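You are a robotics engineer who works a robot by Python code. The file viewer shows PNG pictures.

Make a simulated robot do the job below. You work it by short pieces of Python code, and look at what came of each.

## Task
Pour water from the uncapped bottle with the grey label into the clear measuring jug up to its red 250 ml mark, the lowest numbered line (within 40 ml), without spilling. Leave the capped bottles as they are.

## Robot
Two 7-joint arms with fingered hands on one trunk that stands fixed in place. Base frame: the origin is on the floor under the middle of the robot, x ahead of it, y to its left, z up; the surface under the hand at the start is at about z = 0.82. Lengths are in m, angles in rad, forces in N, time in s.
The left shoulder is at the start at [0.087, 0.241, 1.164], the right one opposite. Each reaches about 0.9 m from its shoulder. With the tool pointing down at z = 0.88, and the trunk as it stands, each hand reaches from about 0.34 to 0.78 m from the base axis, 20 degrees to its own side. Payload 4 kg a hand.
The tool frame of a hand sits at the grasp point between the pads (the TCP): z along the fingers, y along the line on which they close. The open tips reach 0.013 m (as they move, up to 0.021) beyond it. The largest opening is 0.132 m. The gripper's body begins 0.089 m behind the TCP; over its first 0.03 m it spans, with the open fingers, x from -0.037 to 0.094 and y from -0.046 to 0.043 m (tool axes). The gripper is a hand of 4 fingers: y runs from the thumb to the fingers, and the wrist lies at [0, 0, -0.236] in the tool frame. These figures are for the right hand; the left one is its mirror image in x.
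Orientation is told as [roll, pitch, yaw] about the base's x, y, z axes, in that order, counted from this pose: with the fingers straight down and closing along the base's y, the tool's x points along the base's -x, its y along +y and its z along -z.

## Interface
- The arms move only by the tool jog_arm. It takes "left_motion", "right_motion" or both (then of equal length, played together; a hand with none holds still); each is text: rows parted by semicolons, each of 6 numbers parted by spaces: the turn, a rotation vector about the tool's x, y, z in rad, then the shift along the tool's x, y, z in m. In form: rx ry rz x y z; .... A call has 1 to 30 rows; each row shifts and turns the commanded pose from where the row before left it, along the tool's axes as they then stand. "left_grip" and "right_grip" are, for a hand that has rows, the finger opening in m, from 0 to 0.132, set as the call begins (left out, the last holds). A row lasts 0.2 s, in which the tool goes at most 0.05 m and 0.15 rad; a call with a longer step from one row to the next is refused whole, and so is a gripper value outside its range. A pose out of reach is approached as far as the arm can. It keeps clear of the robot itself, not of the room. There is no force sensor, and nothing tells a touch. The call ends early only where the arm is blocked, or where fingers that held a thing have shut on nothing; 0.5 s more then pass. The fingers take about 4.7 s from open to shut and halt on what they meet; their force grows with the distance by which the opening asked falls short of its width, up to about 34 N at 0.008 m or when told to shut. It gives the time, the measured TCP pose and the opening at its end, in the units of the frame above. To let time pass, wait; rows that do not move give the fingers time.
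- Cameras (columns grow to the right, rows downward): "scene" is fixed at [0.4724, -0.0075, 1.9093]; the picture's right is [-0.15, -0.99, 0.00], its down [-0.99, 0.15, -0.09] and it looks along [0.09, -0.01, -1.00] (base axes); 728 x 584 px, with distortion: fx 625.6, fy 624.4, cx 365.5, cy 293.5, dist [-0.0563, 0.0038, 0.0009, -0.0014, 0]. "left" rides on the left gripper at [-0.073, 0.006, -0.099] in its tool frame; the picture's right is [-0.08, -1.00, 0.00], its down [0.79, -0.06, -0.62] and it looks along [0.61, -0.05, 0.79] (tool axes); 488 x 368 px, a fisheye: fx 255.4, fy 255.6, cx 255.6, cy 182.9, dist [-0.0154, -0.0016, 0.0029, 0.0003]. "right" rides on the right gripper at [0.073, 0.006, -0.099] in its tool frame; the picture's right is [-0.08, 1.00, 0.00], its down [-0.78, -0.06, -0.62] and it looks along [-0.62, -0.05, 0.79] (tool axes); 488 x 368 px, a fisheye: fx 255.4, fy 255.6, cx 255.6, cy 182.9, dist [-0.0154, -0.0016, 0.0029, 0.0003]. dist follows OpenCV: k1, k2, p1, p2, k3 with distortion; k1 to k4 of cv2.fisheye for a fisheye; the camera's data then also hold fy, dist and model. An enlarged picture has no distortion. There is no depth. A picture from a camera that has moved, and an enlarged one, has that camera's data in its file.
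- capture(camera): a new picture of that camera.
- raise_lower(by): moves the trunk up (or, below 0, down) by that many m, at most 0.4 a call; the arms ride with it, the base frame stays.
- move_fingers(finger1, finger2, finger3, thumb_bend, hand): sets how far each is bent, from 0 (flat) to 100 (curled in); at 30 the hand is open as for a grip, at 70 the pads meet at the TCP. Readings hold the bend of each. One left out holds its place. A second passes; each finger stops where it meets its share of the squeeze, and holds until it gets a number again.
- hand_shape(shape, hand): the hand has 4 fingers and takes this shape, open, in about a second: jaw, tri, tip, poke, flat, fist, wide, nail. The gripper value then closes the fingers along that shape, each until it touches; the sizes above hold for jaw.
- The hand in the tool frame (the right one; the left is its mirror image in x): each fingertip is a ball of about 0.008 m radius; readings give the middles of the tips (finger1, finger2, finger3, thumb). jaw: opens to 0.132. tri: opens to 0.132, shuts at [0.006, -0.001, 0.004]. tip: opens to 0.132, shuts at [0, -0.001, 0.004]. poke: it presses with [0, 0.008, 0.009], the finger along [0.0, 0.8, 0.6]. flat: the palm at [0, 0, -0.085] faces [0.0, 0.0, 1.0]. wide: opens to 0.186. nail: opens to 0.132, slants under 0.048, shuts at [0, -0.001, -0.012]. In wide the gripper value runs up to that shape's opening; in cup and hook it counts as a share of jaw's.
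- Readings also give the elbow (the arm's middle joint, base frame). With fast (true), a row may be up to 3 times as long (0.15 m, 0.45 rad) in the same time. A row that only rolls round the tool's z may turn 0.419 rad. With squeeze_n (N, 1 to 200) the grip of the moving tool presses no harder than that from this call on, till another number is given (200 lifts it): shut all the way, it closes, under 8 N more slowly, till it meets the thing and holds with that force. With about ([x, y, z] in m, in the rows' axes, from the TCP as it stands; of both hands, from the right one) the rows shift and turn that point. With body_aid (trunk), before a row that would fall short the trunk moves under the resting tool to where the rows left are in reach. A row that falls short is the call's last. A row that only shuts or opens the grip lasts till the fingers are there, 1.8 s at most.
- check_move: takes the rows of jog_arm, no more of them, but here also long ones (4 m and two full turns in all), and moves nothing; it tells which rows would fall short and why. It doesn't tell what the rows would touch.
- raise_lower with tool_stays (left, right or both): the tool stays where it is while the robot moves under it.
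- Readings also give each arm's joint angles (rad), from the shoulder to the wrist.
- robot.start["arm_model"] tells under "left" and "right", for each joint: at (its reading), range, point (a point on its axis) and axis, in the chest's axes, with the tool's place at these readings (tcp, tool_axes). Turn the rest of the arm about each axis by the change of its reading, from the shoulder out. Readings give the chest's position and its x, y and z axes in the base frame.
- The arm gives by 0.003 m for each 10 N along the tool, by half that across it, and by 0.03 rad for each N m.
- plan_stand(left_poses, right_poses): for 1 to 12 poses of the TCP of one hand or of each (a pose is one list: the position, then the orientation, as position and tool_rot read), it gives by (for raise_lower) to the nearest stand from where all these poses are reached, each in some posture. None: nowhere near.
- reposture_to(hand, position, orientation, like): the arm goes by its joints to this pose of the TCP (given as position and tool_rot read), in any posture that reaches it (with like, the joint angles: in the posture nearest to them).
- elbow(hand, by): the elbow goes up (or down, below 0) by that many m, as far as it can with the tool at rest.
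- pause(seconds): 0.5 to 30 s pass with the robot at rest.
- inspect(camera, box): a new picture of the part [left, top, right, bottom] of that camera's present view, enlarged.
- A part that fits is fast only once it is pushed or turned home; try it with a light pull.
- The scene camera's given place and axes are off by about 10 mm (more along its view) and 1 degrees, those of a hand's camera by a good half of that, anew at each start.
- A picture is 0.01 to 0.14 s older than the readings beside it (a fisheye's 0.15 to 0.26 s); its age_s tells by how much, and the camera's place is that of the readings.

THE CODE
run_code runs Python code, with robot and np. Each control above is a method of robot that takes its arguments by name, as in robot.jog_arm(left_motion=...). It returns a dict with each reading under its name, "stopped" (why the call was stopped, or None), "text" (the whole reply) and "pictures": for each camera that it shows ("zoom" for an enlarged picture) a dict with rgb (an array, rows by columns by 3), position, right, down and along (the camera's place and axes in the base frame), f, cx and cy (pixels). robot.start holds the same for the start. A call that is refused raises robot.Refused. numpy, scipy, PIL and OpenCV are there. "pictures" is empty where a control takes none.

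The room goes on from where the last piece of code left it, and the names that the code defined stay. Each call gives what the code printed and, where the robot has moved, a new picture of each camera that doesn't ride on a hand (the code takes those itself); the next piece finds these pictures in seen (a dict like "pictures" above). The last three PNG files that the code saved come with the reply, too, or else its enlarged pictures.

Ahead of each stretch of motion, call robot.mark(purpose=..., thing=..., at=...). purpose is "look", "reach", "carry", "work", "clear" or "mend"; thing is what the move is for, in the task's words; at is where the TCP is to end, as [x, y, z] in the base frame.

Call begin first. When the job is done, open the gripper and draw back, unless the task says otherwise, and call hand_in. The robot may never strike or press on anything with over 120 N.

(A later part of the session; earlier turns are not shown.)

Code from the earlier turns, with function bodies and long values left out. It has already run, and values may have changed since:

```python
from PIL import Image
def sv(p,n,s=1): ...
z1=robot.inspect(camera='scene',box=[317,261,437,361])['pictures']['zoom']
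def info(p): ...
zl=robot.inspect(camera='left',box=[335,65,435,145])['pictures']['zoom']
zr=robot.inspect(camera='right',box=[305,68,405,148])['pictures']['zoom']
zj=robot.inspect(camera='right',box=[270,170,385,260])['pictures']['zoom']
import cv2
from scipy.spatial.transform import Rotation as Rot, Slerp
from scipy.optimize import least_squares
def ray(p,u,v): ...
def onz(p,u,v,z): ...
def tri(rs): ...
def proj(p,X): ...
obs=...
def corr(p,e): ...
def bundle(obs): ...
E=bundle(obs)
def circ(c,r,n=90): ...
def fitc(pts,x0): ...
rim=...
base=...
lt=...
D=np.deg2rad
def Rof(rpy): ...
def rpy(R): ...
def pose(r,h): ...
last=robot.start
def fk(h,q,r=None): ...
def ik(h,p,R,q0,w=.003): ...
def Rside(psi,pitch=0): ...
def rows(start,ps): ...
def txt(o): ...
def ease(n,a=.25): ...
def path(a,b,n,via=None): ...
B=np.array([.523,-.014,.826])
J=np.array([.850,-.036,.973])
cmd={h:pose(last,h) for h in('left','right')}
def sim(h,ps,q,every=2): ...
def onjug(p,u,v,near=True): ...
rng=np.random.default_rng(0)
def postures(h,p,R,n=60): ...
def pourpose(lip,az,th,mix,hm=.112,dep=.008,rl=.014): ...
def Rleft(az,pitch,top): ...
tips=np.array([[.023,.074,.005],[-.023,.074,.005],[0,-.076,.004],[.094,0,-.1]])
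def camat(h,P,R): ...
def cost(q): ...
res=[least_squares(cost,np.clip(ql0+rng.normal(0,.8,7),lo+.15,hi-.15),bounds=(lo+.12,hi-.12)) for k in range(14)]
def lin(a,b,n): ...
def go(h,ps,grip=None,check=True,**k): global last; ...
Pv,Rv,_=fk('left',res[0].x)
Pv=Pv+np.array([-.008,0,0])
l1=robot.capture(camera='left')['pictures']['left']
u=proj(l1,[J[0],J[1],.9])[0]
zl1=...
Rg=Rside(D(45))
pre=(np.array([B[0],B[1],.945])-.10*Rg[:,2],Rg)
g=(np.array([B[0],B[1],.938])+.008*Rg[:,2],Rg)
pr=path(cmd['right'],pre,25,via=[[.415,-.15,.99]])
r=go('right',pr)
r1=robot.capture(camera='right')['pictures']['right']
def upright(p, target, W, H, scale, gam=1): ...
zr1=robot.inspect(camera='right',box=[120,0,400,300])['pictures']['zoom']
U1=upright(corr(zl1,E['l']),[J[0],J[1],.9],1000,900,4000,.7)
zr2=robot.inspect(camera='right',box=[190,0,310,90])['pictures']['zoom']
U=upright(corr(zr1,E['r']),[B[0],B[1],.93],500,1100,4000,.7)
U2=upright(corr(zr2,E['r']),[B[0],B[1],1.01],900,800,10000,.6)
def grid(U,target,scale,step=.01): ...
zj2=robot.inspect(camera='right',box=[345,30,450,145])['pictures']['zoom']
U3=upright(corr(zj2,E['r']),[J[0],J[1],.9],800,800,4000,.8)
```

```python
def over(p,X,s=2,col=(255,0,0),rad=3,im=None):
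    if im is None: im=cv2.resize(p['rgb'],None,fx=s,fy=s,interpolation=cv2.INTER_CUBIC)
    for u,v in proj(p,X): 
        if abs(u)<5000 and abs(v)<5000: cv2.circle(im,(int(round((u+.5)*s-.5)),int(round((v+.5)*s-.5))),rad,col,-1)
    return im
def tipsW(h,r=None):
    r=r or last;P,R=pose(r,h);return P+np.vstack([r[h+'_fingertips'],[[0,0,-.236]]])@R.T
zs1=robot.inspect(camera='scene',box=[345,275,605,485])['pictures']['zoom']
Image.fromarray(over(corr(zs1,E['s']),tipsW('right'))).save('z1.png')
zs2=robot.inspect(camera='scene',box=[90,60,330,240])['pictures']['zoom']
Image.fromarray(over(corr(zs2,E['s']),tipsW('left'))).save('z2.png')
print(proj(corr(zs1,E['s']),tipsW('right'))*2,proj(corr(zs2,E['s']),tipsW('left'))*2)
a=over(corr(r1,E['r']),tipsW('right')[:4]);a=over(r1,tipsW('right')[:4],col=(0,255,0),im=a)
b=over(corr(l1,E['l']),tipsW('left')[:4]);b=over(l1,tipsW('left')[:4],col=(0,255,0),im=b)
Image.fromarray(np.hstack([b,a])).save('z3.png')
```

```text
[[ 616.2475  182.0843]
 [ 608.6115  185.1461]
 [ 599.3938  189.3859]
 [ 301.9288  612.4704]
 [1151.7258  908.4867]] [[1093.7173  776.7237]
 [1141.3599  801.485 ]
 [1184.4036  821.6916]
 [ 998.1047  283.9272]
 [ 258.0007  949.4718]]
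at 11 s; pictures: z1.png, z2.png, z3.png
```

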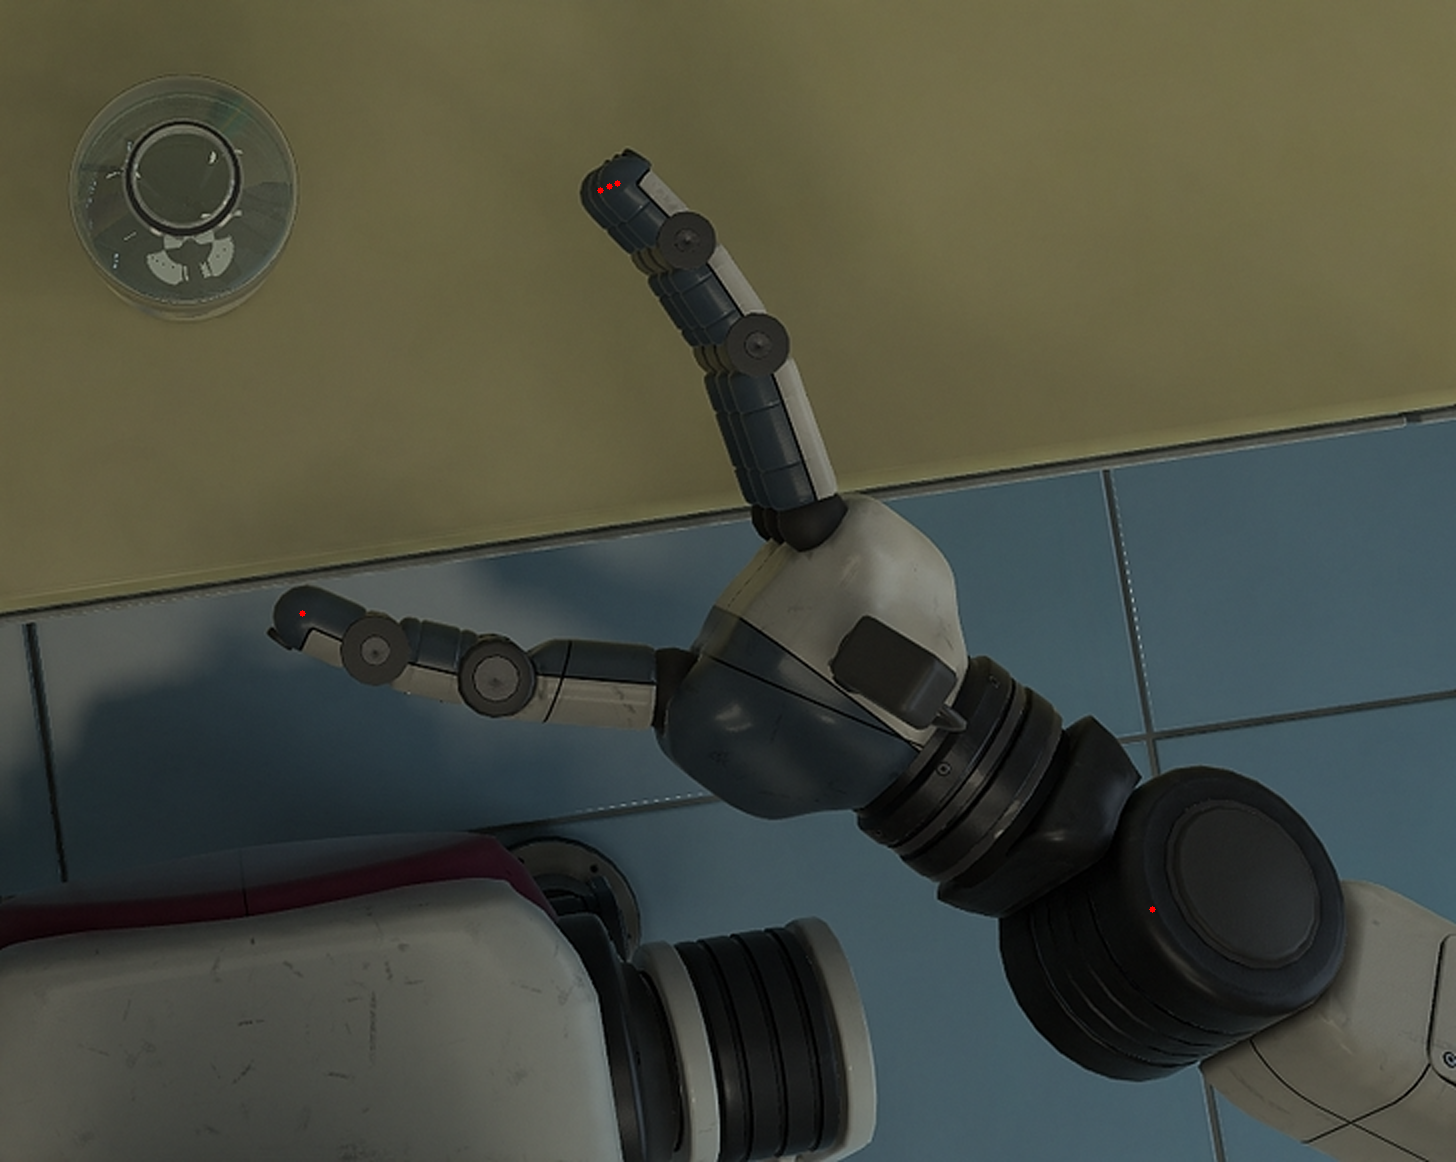

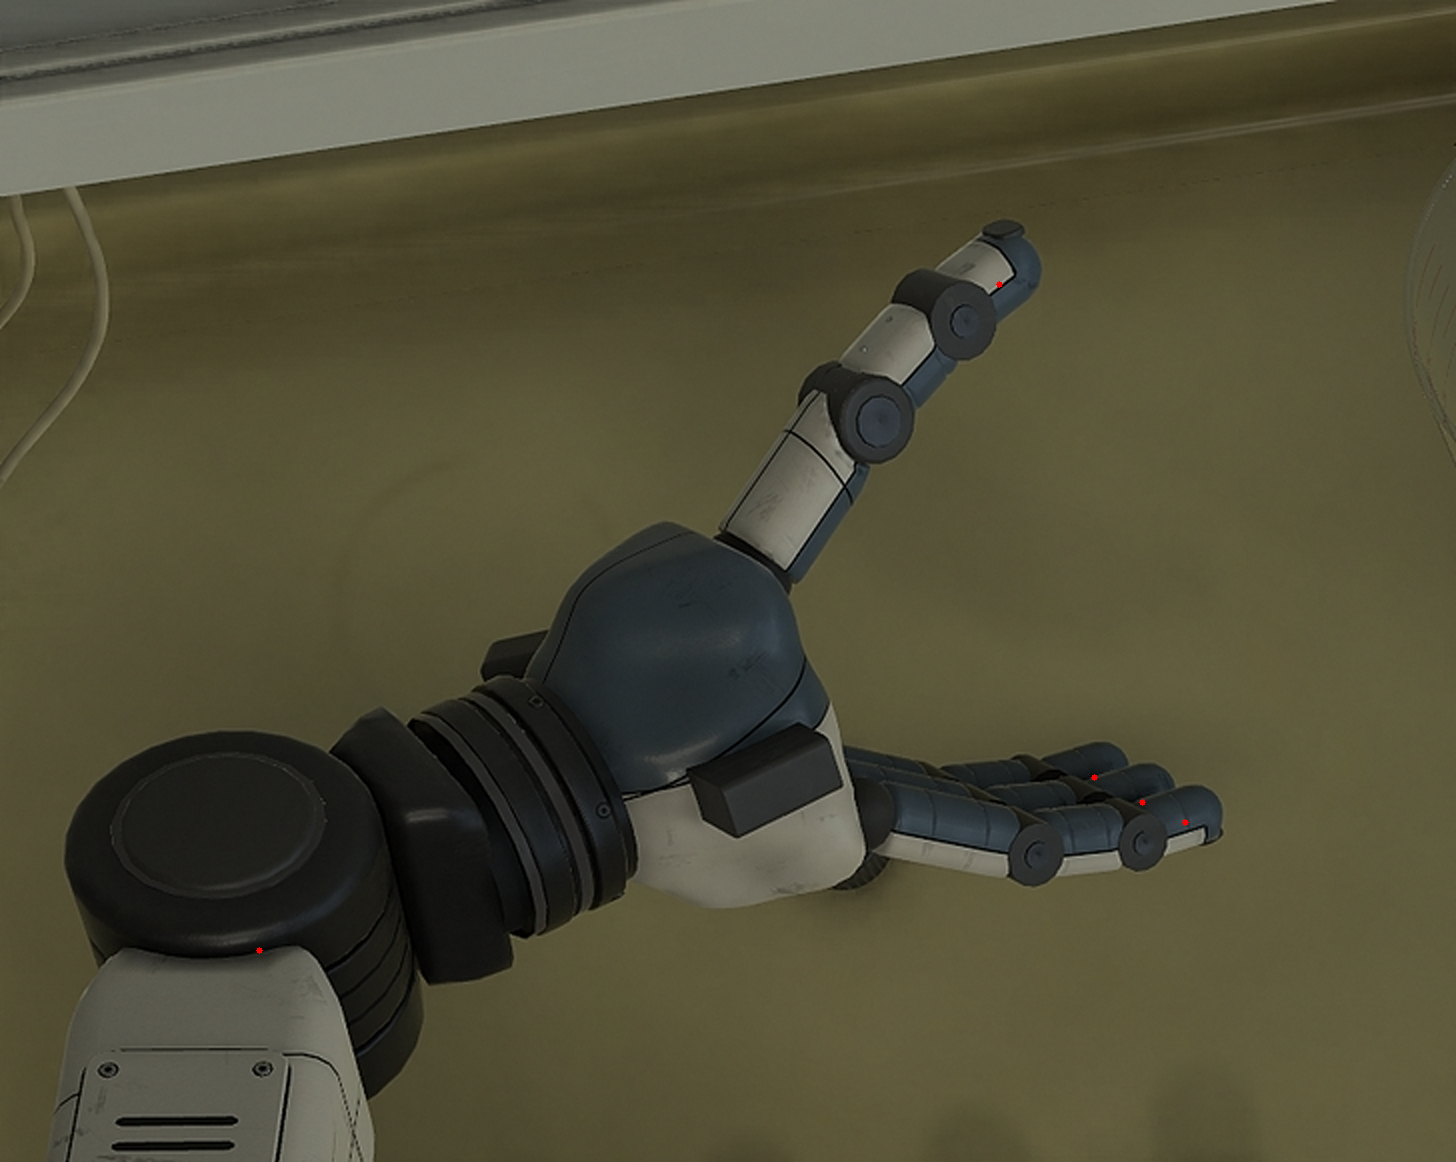

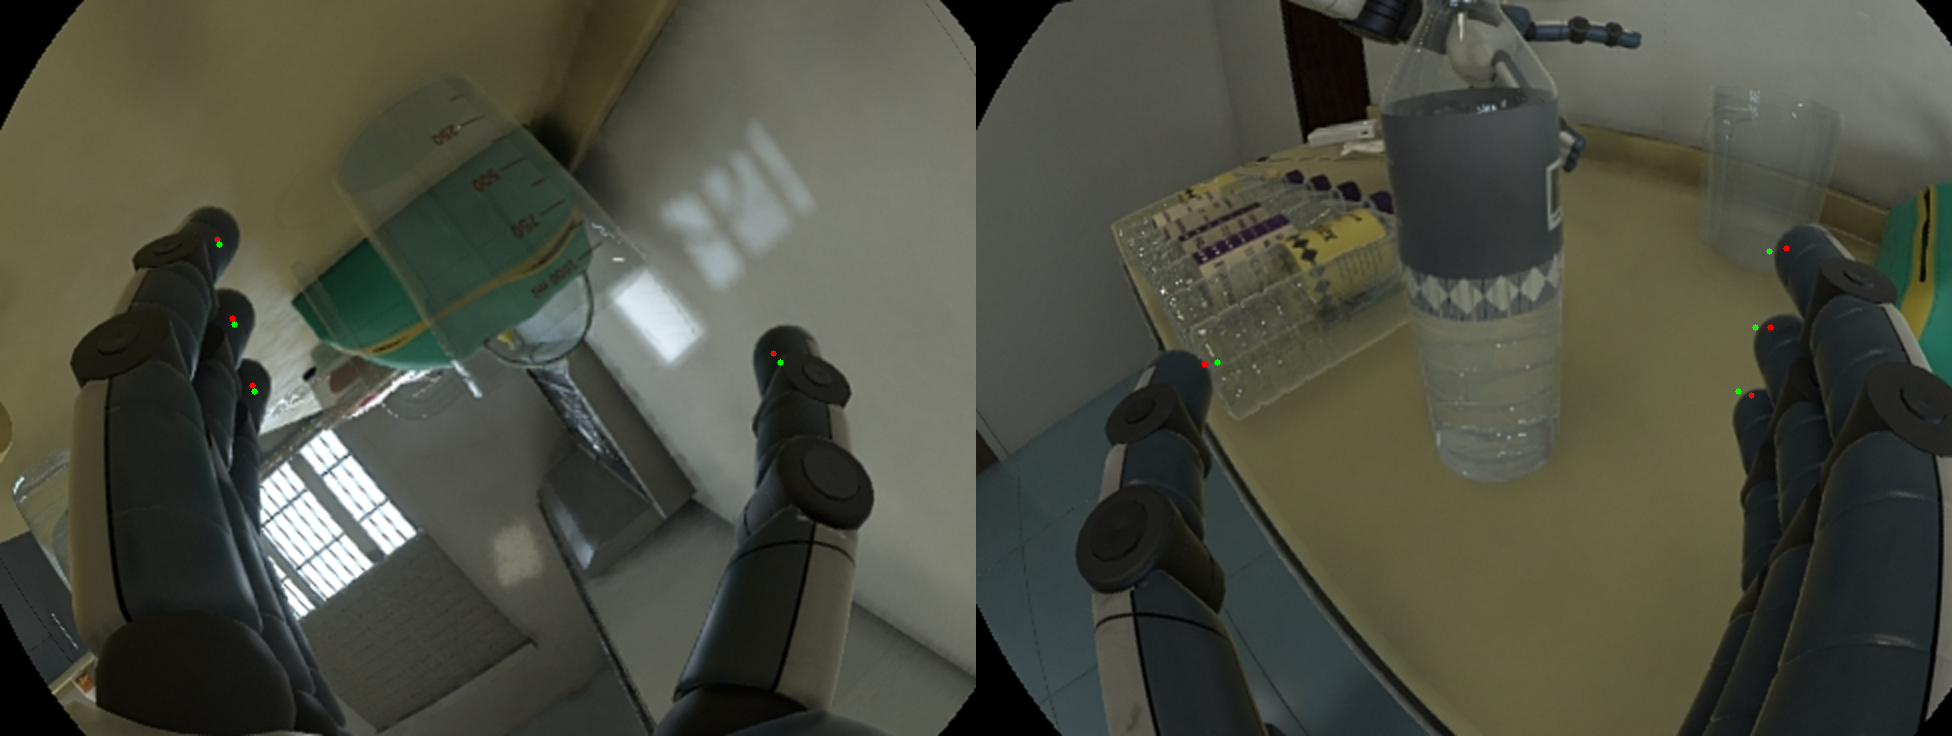

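```python
TR=tipsW('right');TL=tipsW('left')
known=[('s',zs1,621/2,183/2,TR[0]),('s',zs1,302/2,614/2,TR[3]),('s',zs2,1009/2,264/2,TL[3]),('s',zs2,1196/2,811/2,TL[2]),('s',zs2,1103/2,767/2,TL[0]),
('r',r1,830/2,256/2,TR[0]),('r',r1,805/2,342/2,TR[1]),('r',r1,203/2,382/2,TR[3]),('r',r1,655/2,40/2,TL[3]),
('l',l1,211/2,235/2,TL[0]),('l',l1,229/2,313/2,TL[1]),('l',l1,784/2,355/2,TL[3])]
def back(U,p,e,u,v):
    o,d=ray(U,u,v);return tuple(proj(corr(p,e),o+d)[0])
obs['ring'].append(('r',zr1,*back(U,zr1,E['r'],242,123)))
obs['zip0'].append(('l',zl1,287/2,785/2));obs['zip1'].append(('l',zl1,686/2,521/2))
obs['hend'].append(('l',zl1,106/2,596/2));obs['spout'].append(('l',zl1,*back(U1,zl1,E['l'],228,182)))
obs['m1000']=[('l',zl1,741/2,568/2),('r',zj,577/2,655/2),('r',zj2,*back(U3,zj2,E['r'],272,204))]
obs['m750']=[('l',zl1,667/2,481/2),('r',zj,556/2,592/2),('r',zj2,*back(U3,zj2,E['r'],276,303))]
obs['m500']=[('l',zl1,588/2,388/2),('r',zj,528/2,530/2),('r',zj2,*back(U3,zj2,E['r'],280,410))]
obs['m250']=[('l',zl1,502/2,286/2),('r',zj,499/2,470/2),('r',zj2,*back(U3,zj2,E['r'],284,525))]
def bundle(obs,known):
    names=list(obs)
    X0=[tri([ray(p,u,v) for c,p,u,v in obs[n]])[0] for n in names]
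    def f(x):
        E=dict(s=x[:6],l=x[6:12],r=x[12:18]);r=[]
        r+=list(E['s']/np.array([.012,.012,.012,.007,.007,.02]))
        for c in 'lr': r+=list(E[c]/np.array([.008]*3+[.004,.004,.012]))
        for i,n in enumerate(names):
            X=x[18+3*i:21+3*i]
            for c,p,u,v in obs[n]:
                o,d=ray(corr(p,E[c]),u,v);r+=list(np.cross(X-o,d)/.0012)
        for c,p,u,v,X in known:
            o,d=ray(corr(p,E[c]),u,v);r+=list(np.cross(X-o,d)/.001)
        return np.array(r)
    s=least_squares(f,np.r_[np.zeros(18),np.ravel(X0)],loss='soft_l1',f_scale=2)
    x=s.x;E=dict(s=x[:6],l=x[6:12],r=x[12:18])
    for i,n in enumerate(names): print(n,*tri([ray(corr(p,E[c]),u,v) for c,p,u,v in obs[n]]))
    print(E);return E
E=bundle(obs,known)
print('rim',fitc(rim,[.84,-.03,.98,.058]));print('base',fitc(base,[.84,-.03,.84,.046]));print('labeltop',fitc(lt,[.524,-.01,.99,.031]))
print('mouth',tri([ray(corr(zl,E['l']),578/2,730/2),ray(corr(zr,E['r']),594/2,758/2),ray(corr(z1,E['s']),363,267)]))
Bn=fitc(lt,[.524,-.01,.99,.031])[0]
U=upright(corr(zr1,E['r']),[Bn[0],Bn[1],.92],500,1100,4000,.7);sv(grid(U,.92,4000),'z1.png')
```

```text
ring [ 0.5224 -0.014   1.0323] [0.001, 0.0005, 0.0009, 0.0005]
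zip0 [ 0.742  -0.1848  0.8935] [0.0004, 0.0004, 0.0005, 0.0005]
zip1 [ 0.9469 -0.1796  0.9114] [0.0005, 0.0012, 0.0013]
lid [ 0.673  -0.3932  0.8483] [0.0003, 0.0003, 0.0002]
cup [ 0.7644 -0.3875  0.867 ] [0.0001, 0.0001]
strapL [ 0.8212 -0.2663  0.9483] [0.0002, 0.0003, 0.0003]
strapR [ 0.8195 -0.29    0.9537] [0.0003, 0.0003]
yb [ 0.7147 -0.1872  0.826 ] [0.0001, 0.0001]
leaf [ 0.8055 -0.4257  0.909 ] [0.0001, 0.0001]
hend [ 0.7598 -0.0162  0.8482] [0.0025, 0.0016, 0.0006, 0.0005]
spout [ 0.923  -0.0444  0.9654] [0.0005, 0.0008, 0.0006]
jbase [ 0.8534 -0.0338  0.8179] [0.0001, 0.0001]
ycap [0.6425 0.1207 0.8534] [0.0007, 0.002, 0.0027]
ycap2 [0.6387 0.1883 0.848 ] [0.0005, 0.0005]
m1000 [0.8832 0.015  0.9418] [0.0007, 0.0005, 0.0006]
m750 [0.8819 0.014  0.9153] [0.0006, 0.0013, 0.0012]
m500 [0.881  0.0119 0.8869] [0.0007, 0.0011, 0.0007]
m250 [0.8805 0.0096 0.8563] [0.0002, 0.0004, 0.0002]
{'s': array([-0.0027, -0.0137, -0.0058, -0.0058,  0.0058, -0.0055]), 'l': array([ 0.0066,  0.006 , -0.0027, -0.0012,  0.0023,  0.0035]), 'r': array([-0.0008, -0.0001, -0.0082,  0.0016, -0.0051,  0.0173])}
rim (array([ 0.8528, -0.034 ,  0.9649,  0.0595]), np.float64(0.0023035589292301))
base (array([ 0.8519, -0.0345,  0.822 ,  0.0493]), np.float64(0.0017708269573082289))
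labeltop (array([ 0.5233, -0.0146,  0.9859,  0.0311]), np.float64(0.0009480294513765676))
mouth (array([ 0.5224, -0.014 ,  1.0431]), [0.0008, 0.0004, 0.001])
at 11 s; pictures: z1.png
```

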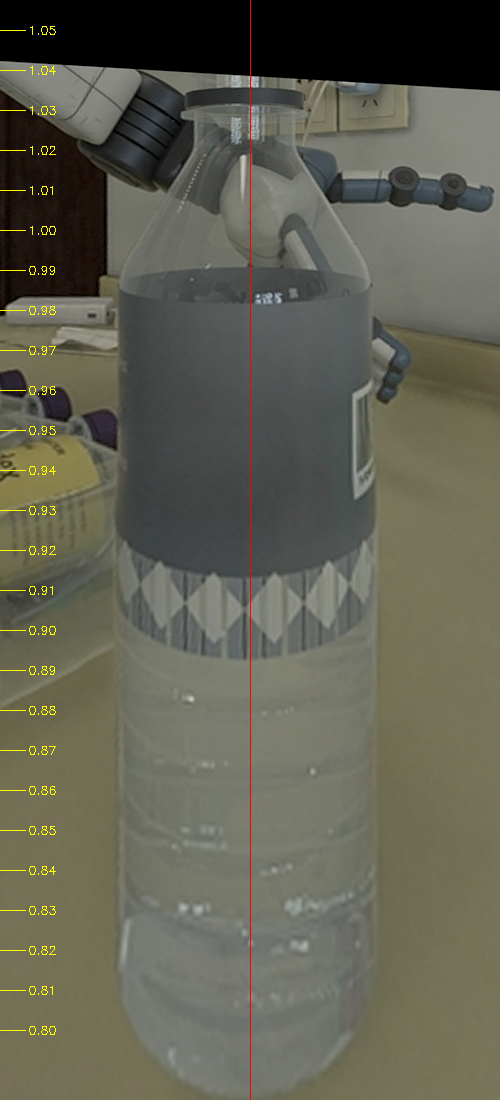

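```python
B=np.array([.5225,-.0138,.819]);J=np.array([.853,-.034,.965])
g=(np.array([B[0],B[1],.928])+.013*Rg[:,2]+.001*Rg[:,1],Rg)
robot.mark(purpose='reach',thing='uncapped bottle with the grey label',at=g[0].round(3).tolist())
r=go('right',path(cmd['right'],g,8),grip=.10)
r=go('right',[g]*2,grip=0.0,squeeze_n=22,check=False)
print(r['text'])
r2=robot.capture(camera='right')['pictures']['right'];sv(r2,'z1.png',2)
zs3=robot.inspect(camera='scene',box=[325,265,465,385])['pictures']['zoom']
Image.fromarray(over(corr(zs3,E['s']),np.vstack([tipsW('right'),[B[0],B[1],1.033]]),s=1.5)).save('z2.png')
```

```text
t 12.6 stopped None pos [ 0.5319 -0.0059  0.9283] err [-0.0005 -0.0006  0.0003] [-0.0062 -0.0029  0.0012] open 0.0983 q [0.436, 0.668, 2.258, 2.14, -0.295, 0.3, -0.648] elbow [0.1866, -0.4352, 0.8966]
t 15.5 stopped None pos [ 0.532  -0.0055  0.9283] err [-0.0004 -0.0002  0.0003] [-0.0075 -0.0023  0.0032] open 0.0472 q [0.438, 0.668, 2.258, 2.142, -0.293, 0.302, -0.648] elbow [0.1855, -0.4365, 0.8987]
time_s: 15.5
left_position: [0.8113, 0.1247, 0.9487]
left_tool_rot: [-1.009, 0.652, 0.846]
left_opening: 0.1319
left_shape: jaw
left_bend: [30.0, 30.0, 30.0, 30.0]
left_fingertips: [[-0.0236, 0.0735, 0.0053], [0.0002, 0.0742, 0.0052], [0.0229, 0.0732, 0.0043], [0.0001, -0.0761, 0.0038]]
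left_joint angles: [1.855, 0.216, 0.281, 0.7, 1.023, -0.949, 1.955]
left_elbow: [0.4234, 0.3101, 1.1824]
right_position: [0.532, -0.0055, 0.9283]
right_tool_rot: [1.082, 1.563, -1.271]
right_opening: 0.0472
right_shape: jaw
right_bend: [57.0, 57.0, 57.0, 54.0]
right_fingertips: [[0.0229, 0.0289, 0.0051], [0.0001, 0.0292, 0.0047], [-0.0238, 0.0288, 0.0056], [0.0002, -0.0346, 0.0028]]
right_joint angles: [0.438, 0.668, 2.258, 2.142, -0.293, 0.302, -0.648]
right_elbow: [0.1855, -0.4365, 0.8987]
right joints allow a turn about the tool's z of: [4.538, -4.363]
trunk travel left (down, up): [-0.178, 0.174]
chest position: [0.0666, 0.0009, 1.1669]
chest axes: [[0.9899, 0.0, -0.1416], [0.0, 1.0, -0.0001], [0.1416, 0.0001, 0.9899]]
at 16 s; pictures: scene, z1.png, z2.png
```

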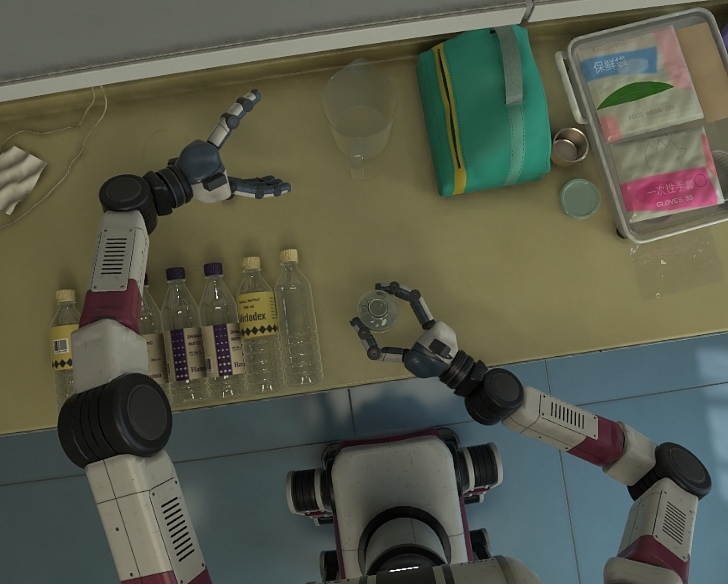

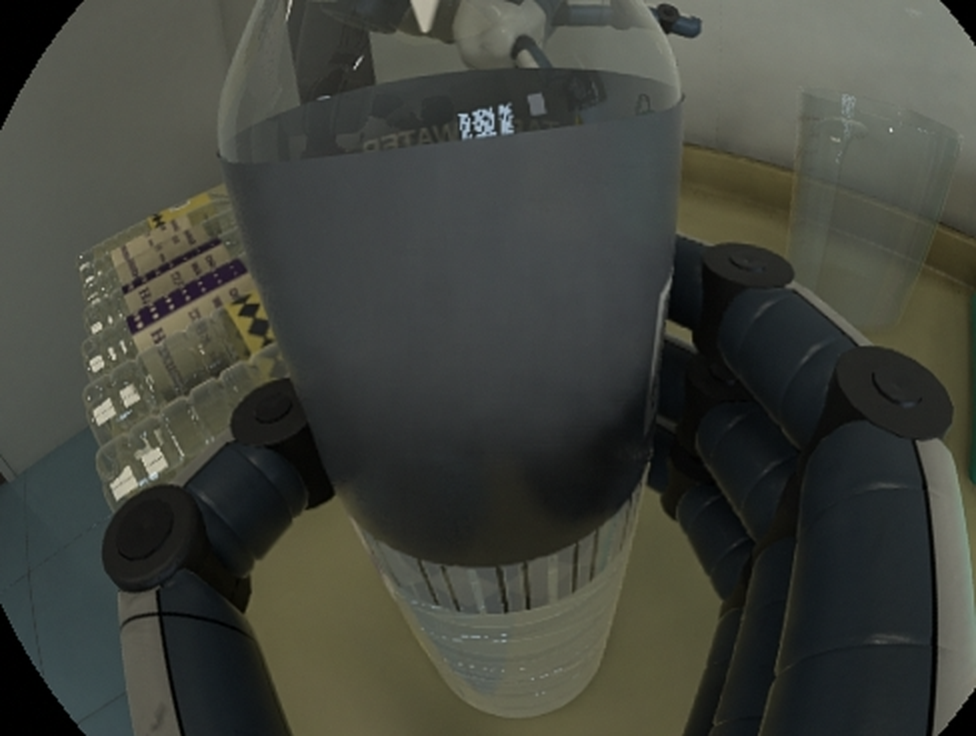

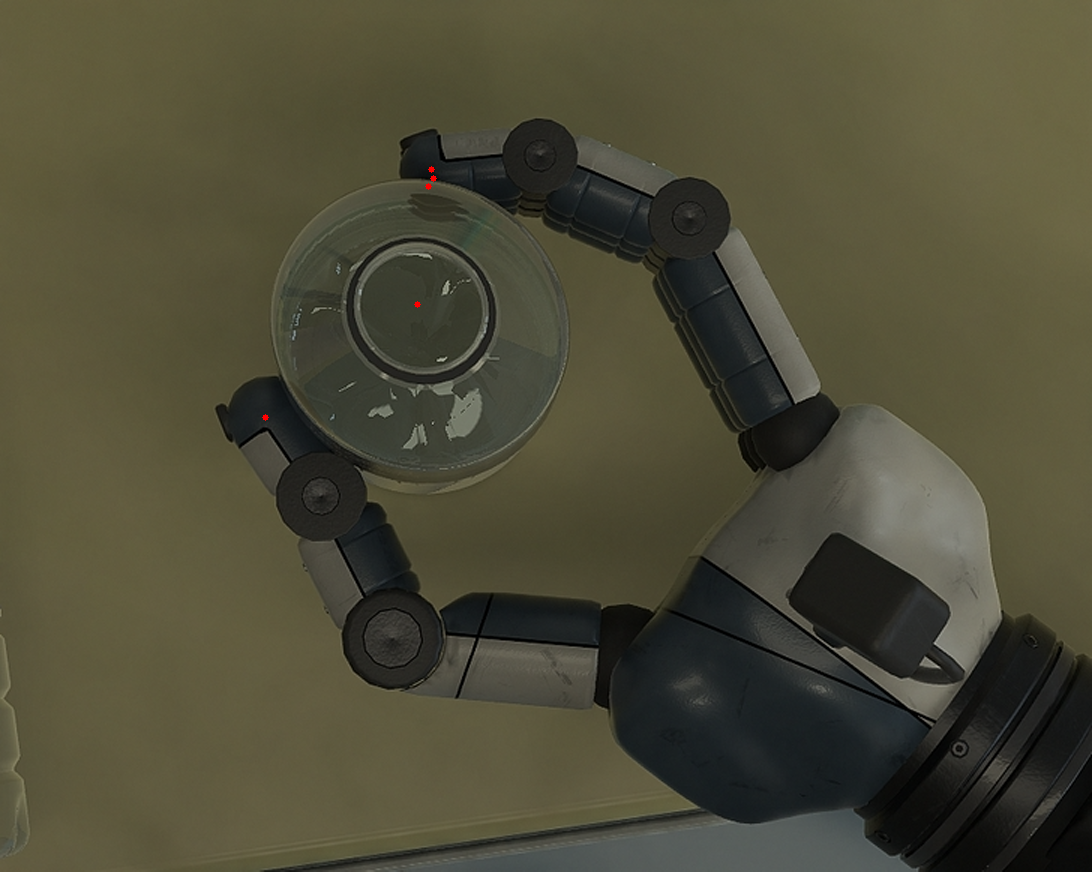

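```python
zg0=robot.inspect(camera='right',box=[60,0,428,368])['pictures']['zoom']
robot.mark(purpose='carry',thing='uncapped bottle with the grey label',at=[.78,-.14,.98])
up=(g[0]+[.008,-.002,.04],Rg)
r=go('right',path(cmd['right'],up,5,via=[g[0]+[0,0,.025]]))
print(r['right_fingertips'],r['right_bend'])
zg1=robot.inspect(camera='right',box=[60,0,428,368])['pictures']['zoom']
def cmpim(a,b,n):
    A=cv2.cvtColor(a['rgb'],cv2.COLOR_RGB2GRAY);Bb=cv2.cvtColor(b['rgb'],cv2.COLOR_RGB2GRAY)
    im=(255*(np.dstack([A,Bb,Bb])/255.)**.6).astype(np.uint8);sv(dict(rgb=im),n,2)
cmpim(zg0,zg1,'z1.png')
zs3=robot.inspect(camera='scene',box=[325,265,465,385])['pictures']['zoom']
Pg,Rgm=np.array([.532,-.0055,.9283]),Rof([1.082,1.563,-1.271])
ringT=Rgm.T@(np.array([B[0],B[1],1.033])-Pg)
P,R=pose(last,'right')
Image.fromarray(over(corr(zs3,E['s']),np.vstack([tipsW('right'),P+R@ringT]),s=1.5)).save('z2.png')
# water model
ph=np.array([0,.004,.01,.168,.174,.201,.206,.225]);prr=np.array([.024,.029,.0312,.0312,.0295,.0135,.0118,.0112])
gx=np.arange(-.032,.0321,.001);gz=np.arange(.0005,.225,.001)
XX,YY,ZZ=np.meshgrid(gx,gx,gz,indexing='ij');m=np.hypot(XX,YY)<np.interp(ZZ,ph,prr);VX=XX[m]+rng.uniform(-.0005,.0005,m.sum());VZ=ZZ[m]
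def Vret(th): return (((VZ-.225)*np.cos(th)-(VX-.0112)*np.sin(th))<0).sum()*1e-3
print(len(VX)*1e-3,[(t,round(Vret(D(t)))) for t in(30,40,50,55,60,65,70,72,74,76,78,80,82,84,86,88,90,92,94,96)])
print([(z,round((VZ<z-.819).sum()*1e-3)) for z in(.92,.94,.96,.97,.98)])
```

```text
t 17.0 stopped None pos [ 0.5413 -0.0093  0.9665] err [ 0.0009 -0.002  -0.0015] [-0.0063 -0.0025  0.0022] open 0.0468 q [0.56, 0.714, 2.217, 2.206, -0.202, 0.394, -0.632] elbow [0.2149, -0.4492, 0.9203]
[[0.0229, 0.0289, 0.0051], [0.0001, 0.0292, 0.0047], [-0.0238, 0.0288, 0.0056], [0.0002, -0.0346, 0.0028]] [57.0, 57.0, 57.0, 54.0]
578.405 [(30, 576), (40, 575), (50, 572), (55, 568), (60, 559), (65, 546), (70, 524), (72, 511), (74, 496), (76, 475), (78, 448), (80, 410), (82, 363), (84, 311), (86, 258), (88, 205), (90, 153), (92, 106), (94, 65), (96, 35)]
[(0.92, 304), (0.94, 366), (0.96, 427), (0.97, 458), (0.98, 488)]
at 17 s; pictures: scene, z1.png, z2.png
```

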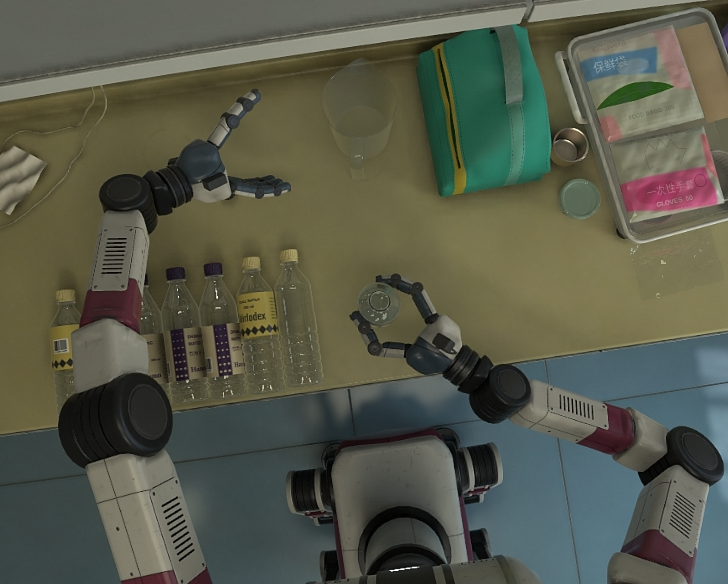

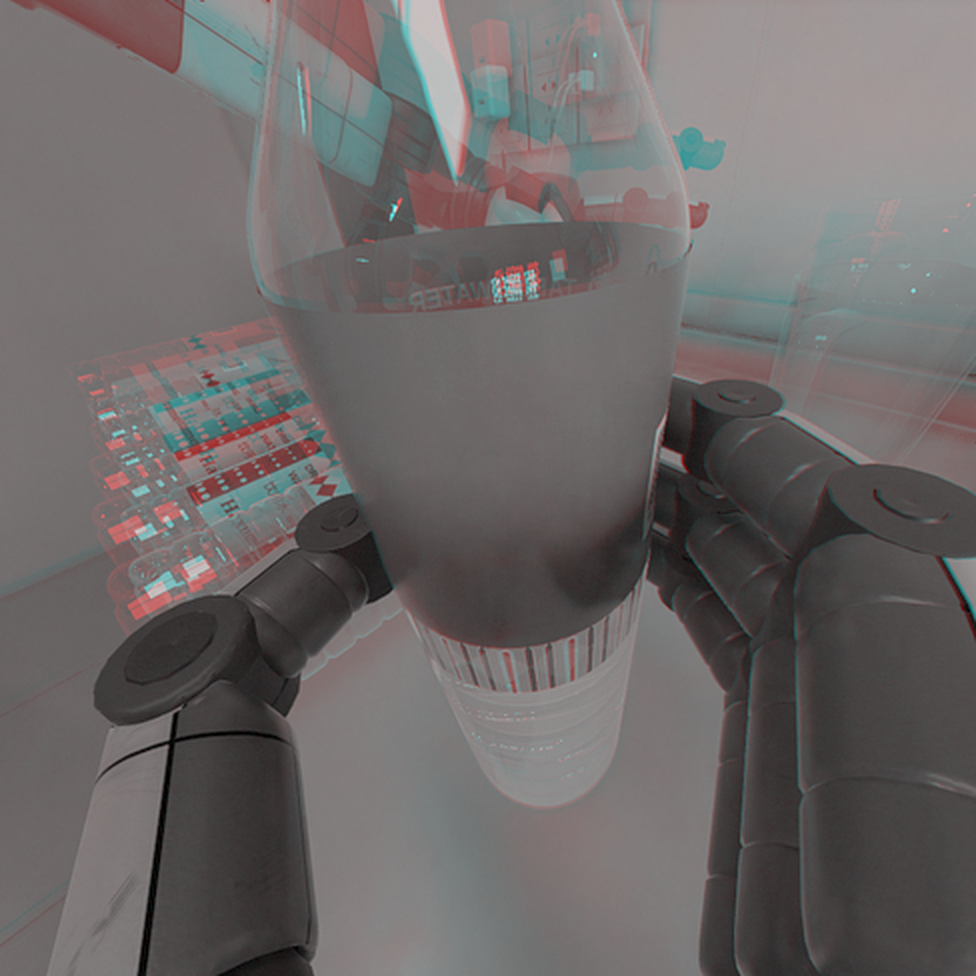

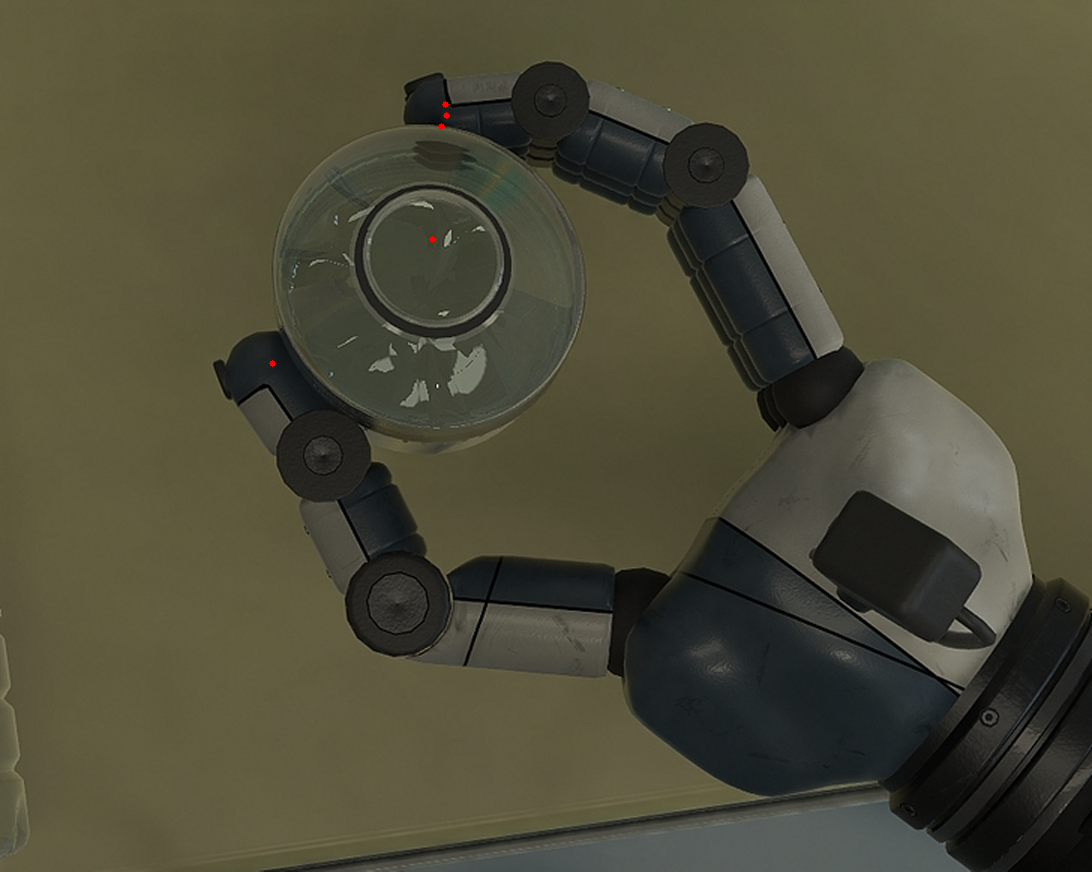

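```python
mouthT=np.array([.116,-.001,-.0145]);AZ=D(42);MIX=D(35);dd=np.array([np.cos(AZ),np.sin(AZ),0]);off=np.zeros(3)
def pp(thd):
    th=D(thd);T=Rot.from_rotvec(np.cross([0,0,1],dd)*th).as_matrix();R=T@Rside(AZ-np.pi/2+MIX)
    lip=J-np.interp(thd,[0,40,60,70,100],[.17,.06,.028,.022,.022])*dd+[0,0,np.interp(thd,[0,40,60,75,88,100],[.13,.095,.06,.041,.031,.027])]+off
    return lip-T@dd*.0125-R@mouthT,R
def carry(a,thd,n,psi0=D(45)):
    o=[];Pe,Re=pp(thd)
    for s in np.clip(ease(n,.3),0,1):
        th=D(thd)*np.clip((s-.15)/.85,0,1)**1.4;ps_=psi0+(AZ-np.pi/2+MIX-psi0)*(1-(1-s)**1.5)
        R=Rot.from_rotvec(np.cross([0,0,1],dd)*th).as_matrix()@Rside(ps_)
        via=np.array([.63,-.10,1.0]);o.append(((1-s)**2*a[0]+2*s*(1-s)*via+s*s*Pe,R))
    return o
ang=np.linspace(0,2*np.pi,24,endpoint=False)
botT=np.array([mouthT+[h-.225,(np.interp(h,ph,prr)+.001)*np.cos(a),(np.interp(h,ph,prr)+.001)*np.sin(a)] for h in np.arange(0,.2251,.005) for a in ang])
handT=np.array([[x,y,z] for x in(-.012,.012) for y,z in((-.045,.01),(-.058,-.02),(-.066,-.045),(-.045,-.09))]+[[x,y,z] for x in(-.04,.04) for y,z in((.04,.01),(.064,-.045),(.046,-.09),(-.046,-.09),(.046,-.13),(-.046,-.13))]+[[.097,y,z] for y in(-.015,.025) for z in(-.09,-.135)])
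jugP=np.vstack([circ([J[0],J[1],z],.0493+(z-.822)*.0102/.143) for z in np.linspace(.82,.965,20)]+[[J[0]+rr*np.cos(D(169)),J[1]+rr*np.sin(D(169))+y,z] for rr in(.06,.08,.1) for y in(-.012,.012) for z in np.linspace(.85,.955,10)])
bagP=np.array([[x,y,min(np.interp(x,[.71,.74,.78,.82,1],[.86,.905,.945,.96,.96]),np.interp(-y,[.14,.185,.26,.36],[.885,.915,.96,.96]))] for x in np.arange(.71,.97,.01) for y in np.arange(-.36,-.139,.01)])
from scipy.spatial import cKDTree
kj,kb=cKDTree(jugP),cKDTree(bagP)
def clr(P,R):
    b=P+botT@R.T;h=P+handT@R.T;return np.array([kj.query(b)[0].min(),kj.query(h)[0].min(),kb.query(b)[0].min(),kb.query(h)[0].min(),b[:,2].min()-.819]).round(3)
cp=carry(cmd['right'],62,22)
for i in range(0,22,2):print(i,cp[i][0].round(3),clr(*cp[i]))
for t in(62,70,75,80,85,90,95):print(t,pp(t)[0].round(3),clr(*pp(t)))
q=sim('right',cp+[pp(t) for t in(70,78,86,94)],last['right_joint angles'],3)
print(robot.check_move(right_motion=txt(rows(cmd['right'],cp+[pp(t) for t in(70,78,86,96)])))['text'])
```

```text
0 [ 0.541 -0.008  0.968] [0.193 0.178 0.186 0.179 0.04 ]
2 [ 0.548 -0.015  0.971] [0.186 0.173 0.177 0.175 0.043]
4 [ 0.563 -0.029  0.975] [0.172 0.164 0.159 0.161 0.047]
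6 [ 0.586 -0.048  0.98 ] [0.153 0.154 0.133 0.14  0.052]
8 [ 0.613 -0.068  0.984] [0.133 0.147 0.108 0.12  0.055]
10 [ 0.641 -0.085  0.985] [0.112 0.113 0.085 0.105 0.058]
12 [ 0.671 -0.1    0.985] [0.091 0.081 0.066 0.091 0.062]
14 [ 0.702 -0.113  0.982] [0.071 0.059 0.052 0.077 0.068]
16 [ 0.731 -0.123  0.978] [0.047 0.051 0.038 0.067 0.075]
18 [ 0.752 -0.128  0.975] [0.027 0.045 0.027 0.058 0.081]
20 [ 0.762 -0.131  0.973] [0.018 0.041 0.022 0.053 0.084]
62 [ 0.764 -0.131  0.972] [0.016 0.04  0.021 0.052 0.085]
70 [ 0.763 -0.132  0.977] [0.013 0.044 0.034 0.053 0.101]
75 [ 0.761 -0.134  0.981] [0.013 0.049 0.043 0.053 0.112]
80 [ 0.759 -0.135  0.987] [0.015 0.053 0.053 0.057 0.127]
85 [ 0.759 -0.136  0.993] [0.016 0.057 0.062 0.061 0.141]
90 [ 0.759 -0.136  1.   ] [0.018 0.061 0.072 0.066 0.157]
95 [ 0.759 -0.135  1.009] [0.02  0.065 0.082 0.073 0.16 ]
0 [ 0.55  0.71  2.23  2.2  -0.21  0.4  -0.63] err 0.0000 elb [ 0.21 -0.44  0.92] wr [ 0.37 -0.17  0.97]
3 [ 0.51  0.66  2.28  2.22 -0.27  0.5  -0.63] err 0.0000 elb [ 0.21 -0.43  0.91] wr [ 0.37 -0.17  0.97]
6 [ 0.51  0.57  2.32  2.23 -0.33  0.76 -0.66] err 0.0000 elb [ 0.21 -0.41  0.89] wr [ 0.37 -0.15  0.99]
9 [ 0.66  0.46  2.31  2.18 -0.26  1.16 -0.8 ] err 0.0000 elb [ 0.26 -0.37  0.9 ] wr [ 0.4  -0.12  1.03]
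12 [ 0.84  0.35  2.29  2.01 -0.22  1.46 -0.97] err 0.0000 elb [ 0.31 -0.34  0.92] wr [ 0.45 -0.09  1.07]
15 [ 1.02  0.24  2.24  1.73 -0.19  1.63 -1.15] err 0.0000 elb [ 0.36 -0.3   0.96] wr [ 0.52 -0.05  1.09]
18 [ 1.13  0.17  2.2   1.48 -0.15  1.66 -1.29] err 0.0000 elb [ 0.38 -0.27  0.99] wr [ 0.57 -0.03  1.09]
21 [ 1.17  0.14  2.19  1.38 -0.13  1.66 -1.34] err 0.0000 elb [ 0.39 -0.26  1.  ] wr [ 0.59 -0.03  1.09]
24 [ 1.34  0.03  2.13  1.14 -0.03  1.84 -1.66] err 0.0000 elb [ 0.41 -0.23  1.05] wr [0.62 0.   1.13]
25 [ 1.41 -0.02  2.11  1.01 -0.    1.87 -1.77] err 0.0000 elb [ 0.42 -0.21  1.08] wr [0.64 0.01 1.14]
every row is in reach
right fingertips at the last pose, as now bent (base frame): [[0.792, -0.134, 1.03], [0.775, -0.149, 1.032], [0.758, -0.164, 1.035], [0.746, -0.124, 0.981]]
at 17 s; pictures: scene
```

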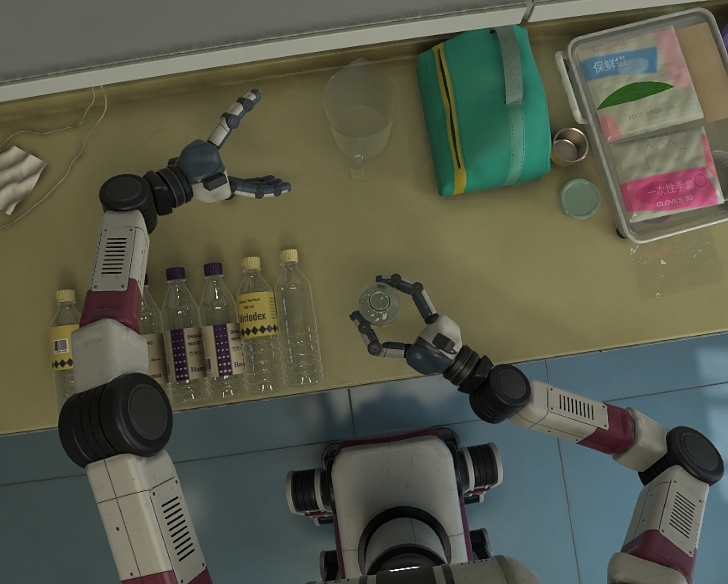

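```python
AZ=D(46);MIX=D(30);dd=np.array([np.cos(AZ),np.sin(AZ),0]);off=np.array([0,0,.008])
cp=carry(cmd['right'],62,22)
c=np.min([clr(*p) for p in cp],0);print(c);assert c.min()>.017
print(robot.check_move(right_motion=txt(rows(cmd['right'],cp+[pp(t) for t in(70,78,86,96)])))['text'])
robot.mark(purpose='carry',thing='uncapped bottle with the grey label',at=cp[-1][0].round(3).tolist())
r=go('right',cp);print(r['right_fingertips'])
def tilt(r=None):
    R=pose(r or last,'right')[1];return np.degrees(np.arccos(R[2,0]))
def lzoom(X,half):
    c=camat('left',*cmd['left']);u=proj(corr(c,E['l']),X)[0]
    return corr(robot.inspect(camera='left',box=[max(0,int(u[0]-half)),max(0,int(u[1]-half)),min(488,int(u[0]+half)),min(368,int(u[1]+half))])['pictures']['zoom'],E['l'])
def mouthW():
    P,R=pose(last,'right');return P+(mouthT+.0125*np.stack([0*ang,np.cos(ang),np.sin(ang)],1))@R.T
print(tilt())
W=upright(lzoom([.8,-.08,.95],135),[.80,-.06,.94],1200,1000,3300,.7)
Image.fromarray(over(W,np.vstack([mouthW(),circ(J,.0595,30)]),s=1,rad=1)).save('z1.png')
zs4=corr(robot.inspect(camera='scene',box=[300,40,500,220])['pictures']['zoom'],E['s'])
Image.fromarray(over(zs4,np.vstack([mouthW(),circ(J,.0595,30)]),s=1.5,rad=1)).save('z2.png')
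zg2=robot.inspect(camera='right',box=[60,0,428,368])['pictures']['zoom'];cmpim(zg0,zg2,'z3.png')
```

```text
[0.023 0.042 0.021 0.054 0.04 ]
every row is in reach
right fingertips at the last pose, as now bent (base frame): [[0.799, -0.137, 1.041], [0.783, -0.153, 1.043], [0.767, -0.17, 1.045], [0.754, -0.134, 0.989]]
t 21.9 stopped None pos [ 0.7719 -0.1393  0.9832] err [ 0.0013 -0.0012  0.0018] [ 0.0011 -0.0008  0.0038] open 0.0466 q [1.237, 0.204, 2.063, 1.401, -0.086, 1.628, -1.283] elbow [0.3964, -0.2867, 1.02]
[[0.0231, 0.0281, 0.005], [-0.0005, 0.0283, 0.0053], [-0.0232, 0.0278, 0.0052], [0.0002, -0.0346, 0.0028]]
61.925068038589664
at 22 s; pictures: scene, z1.png, z2.png, z3.png
```

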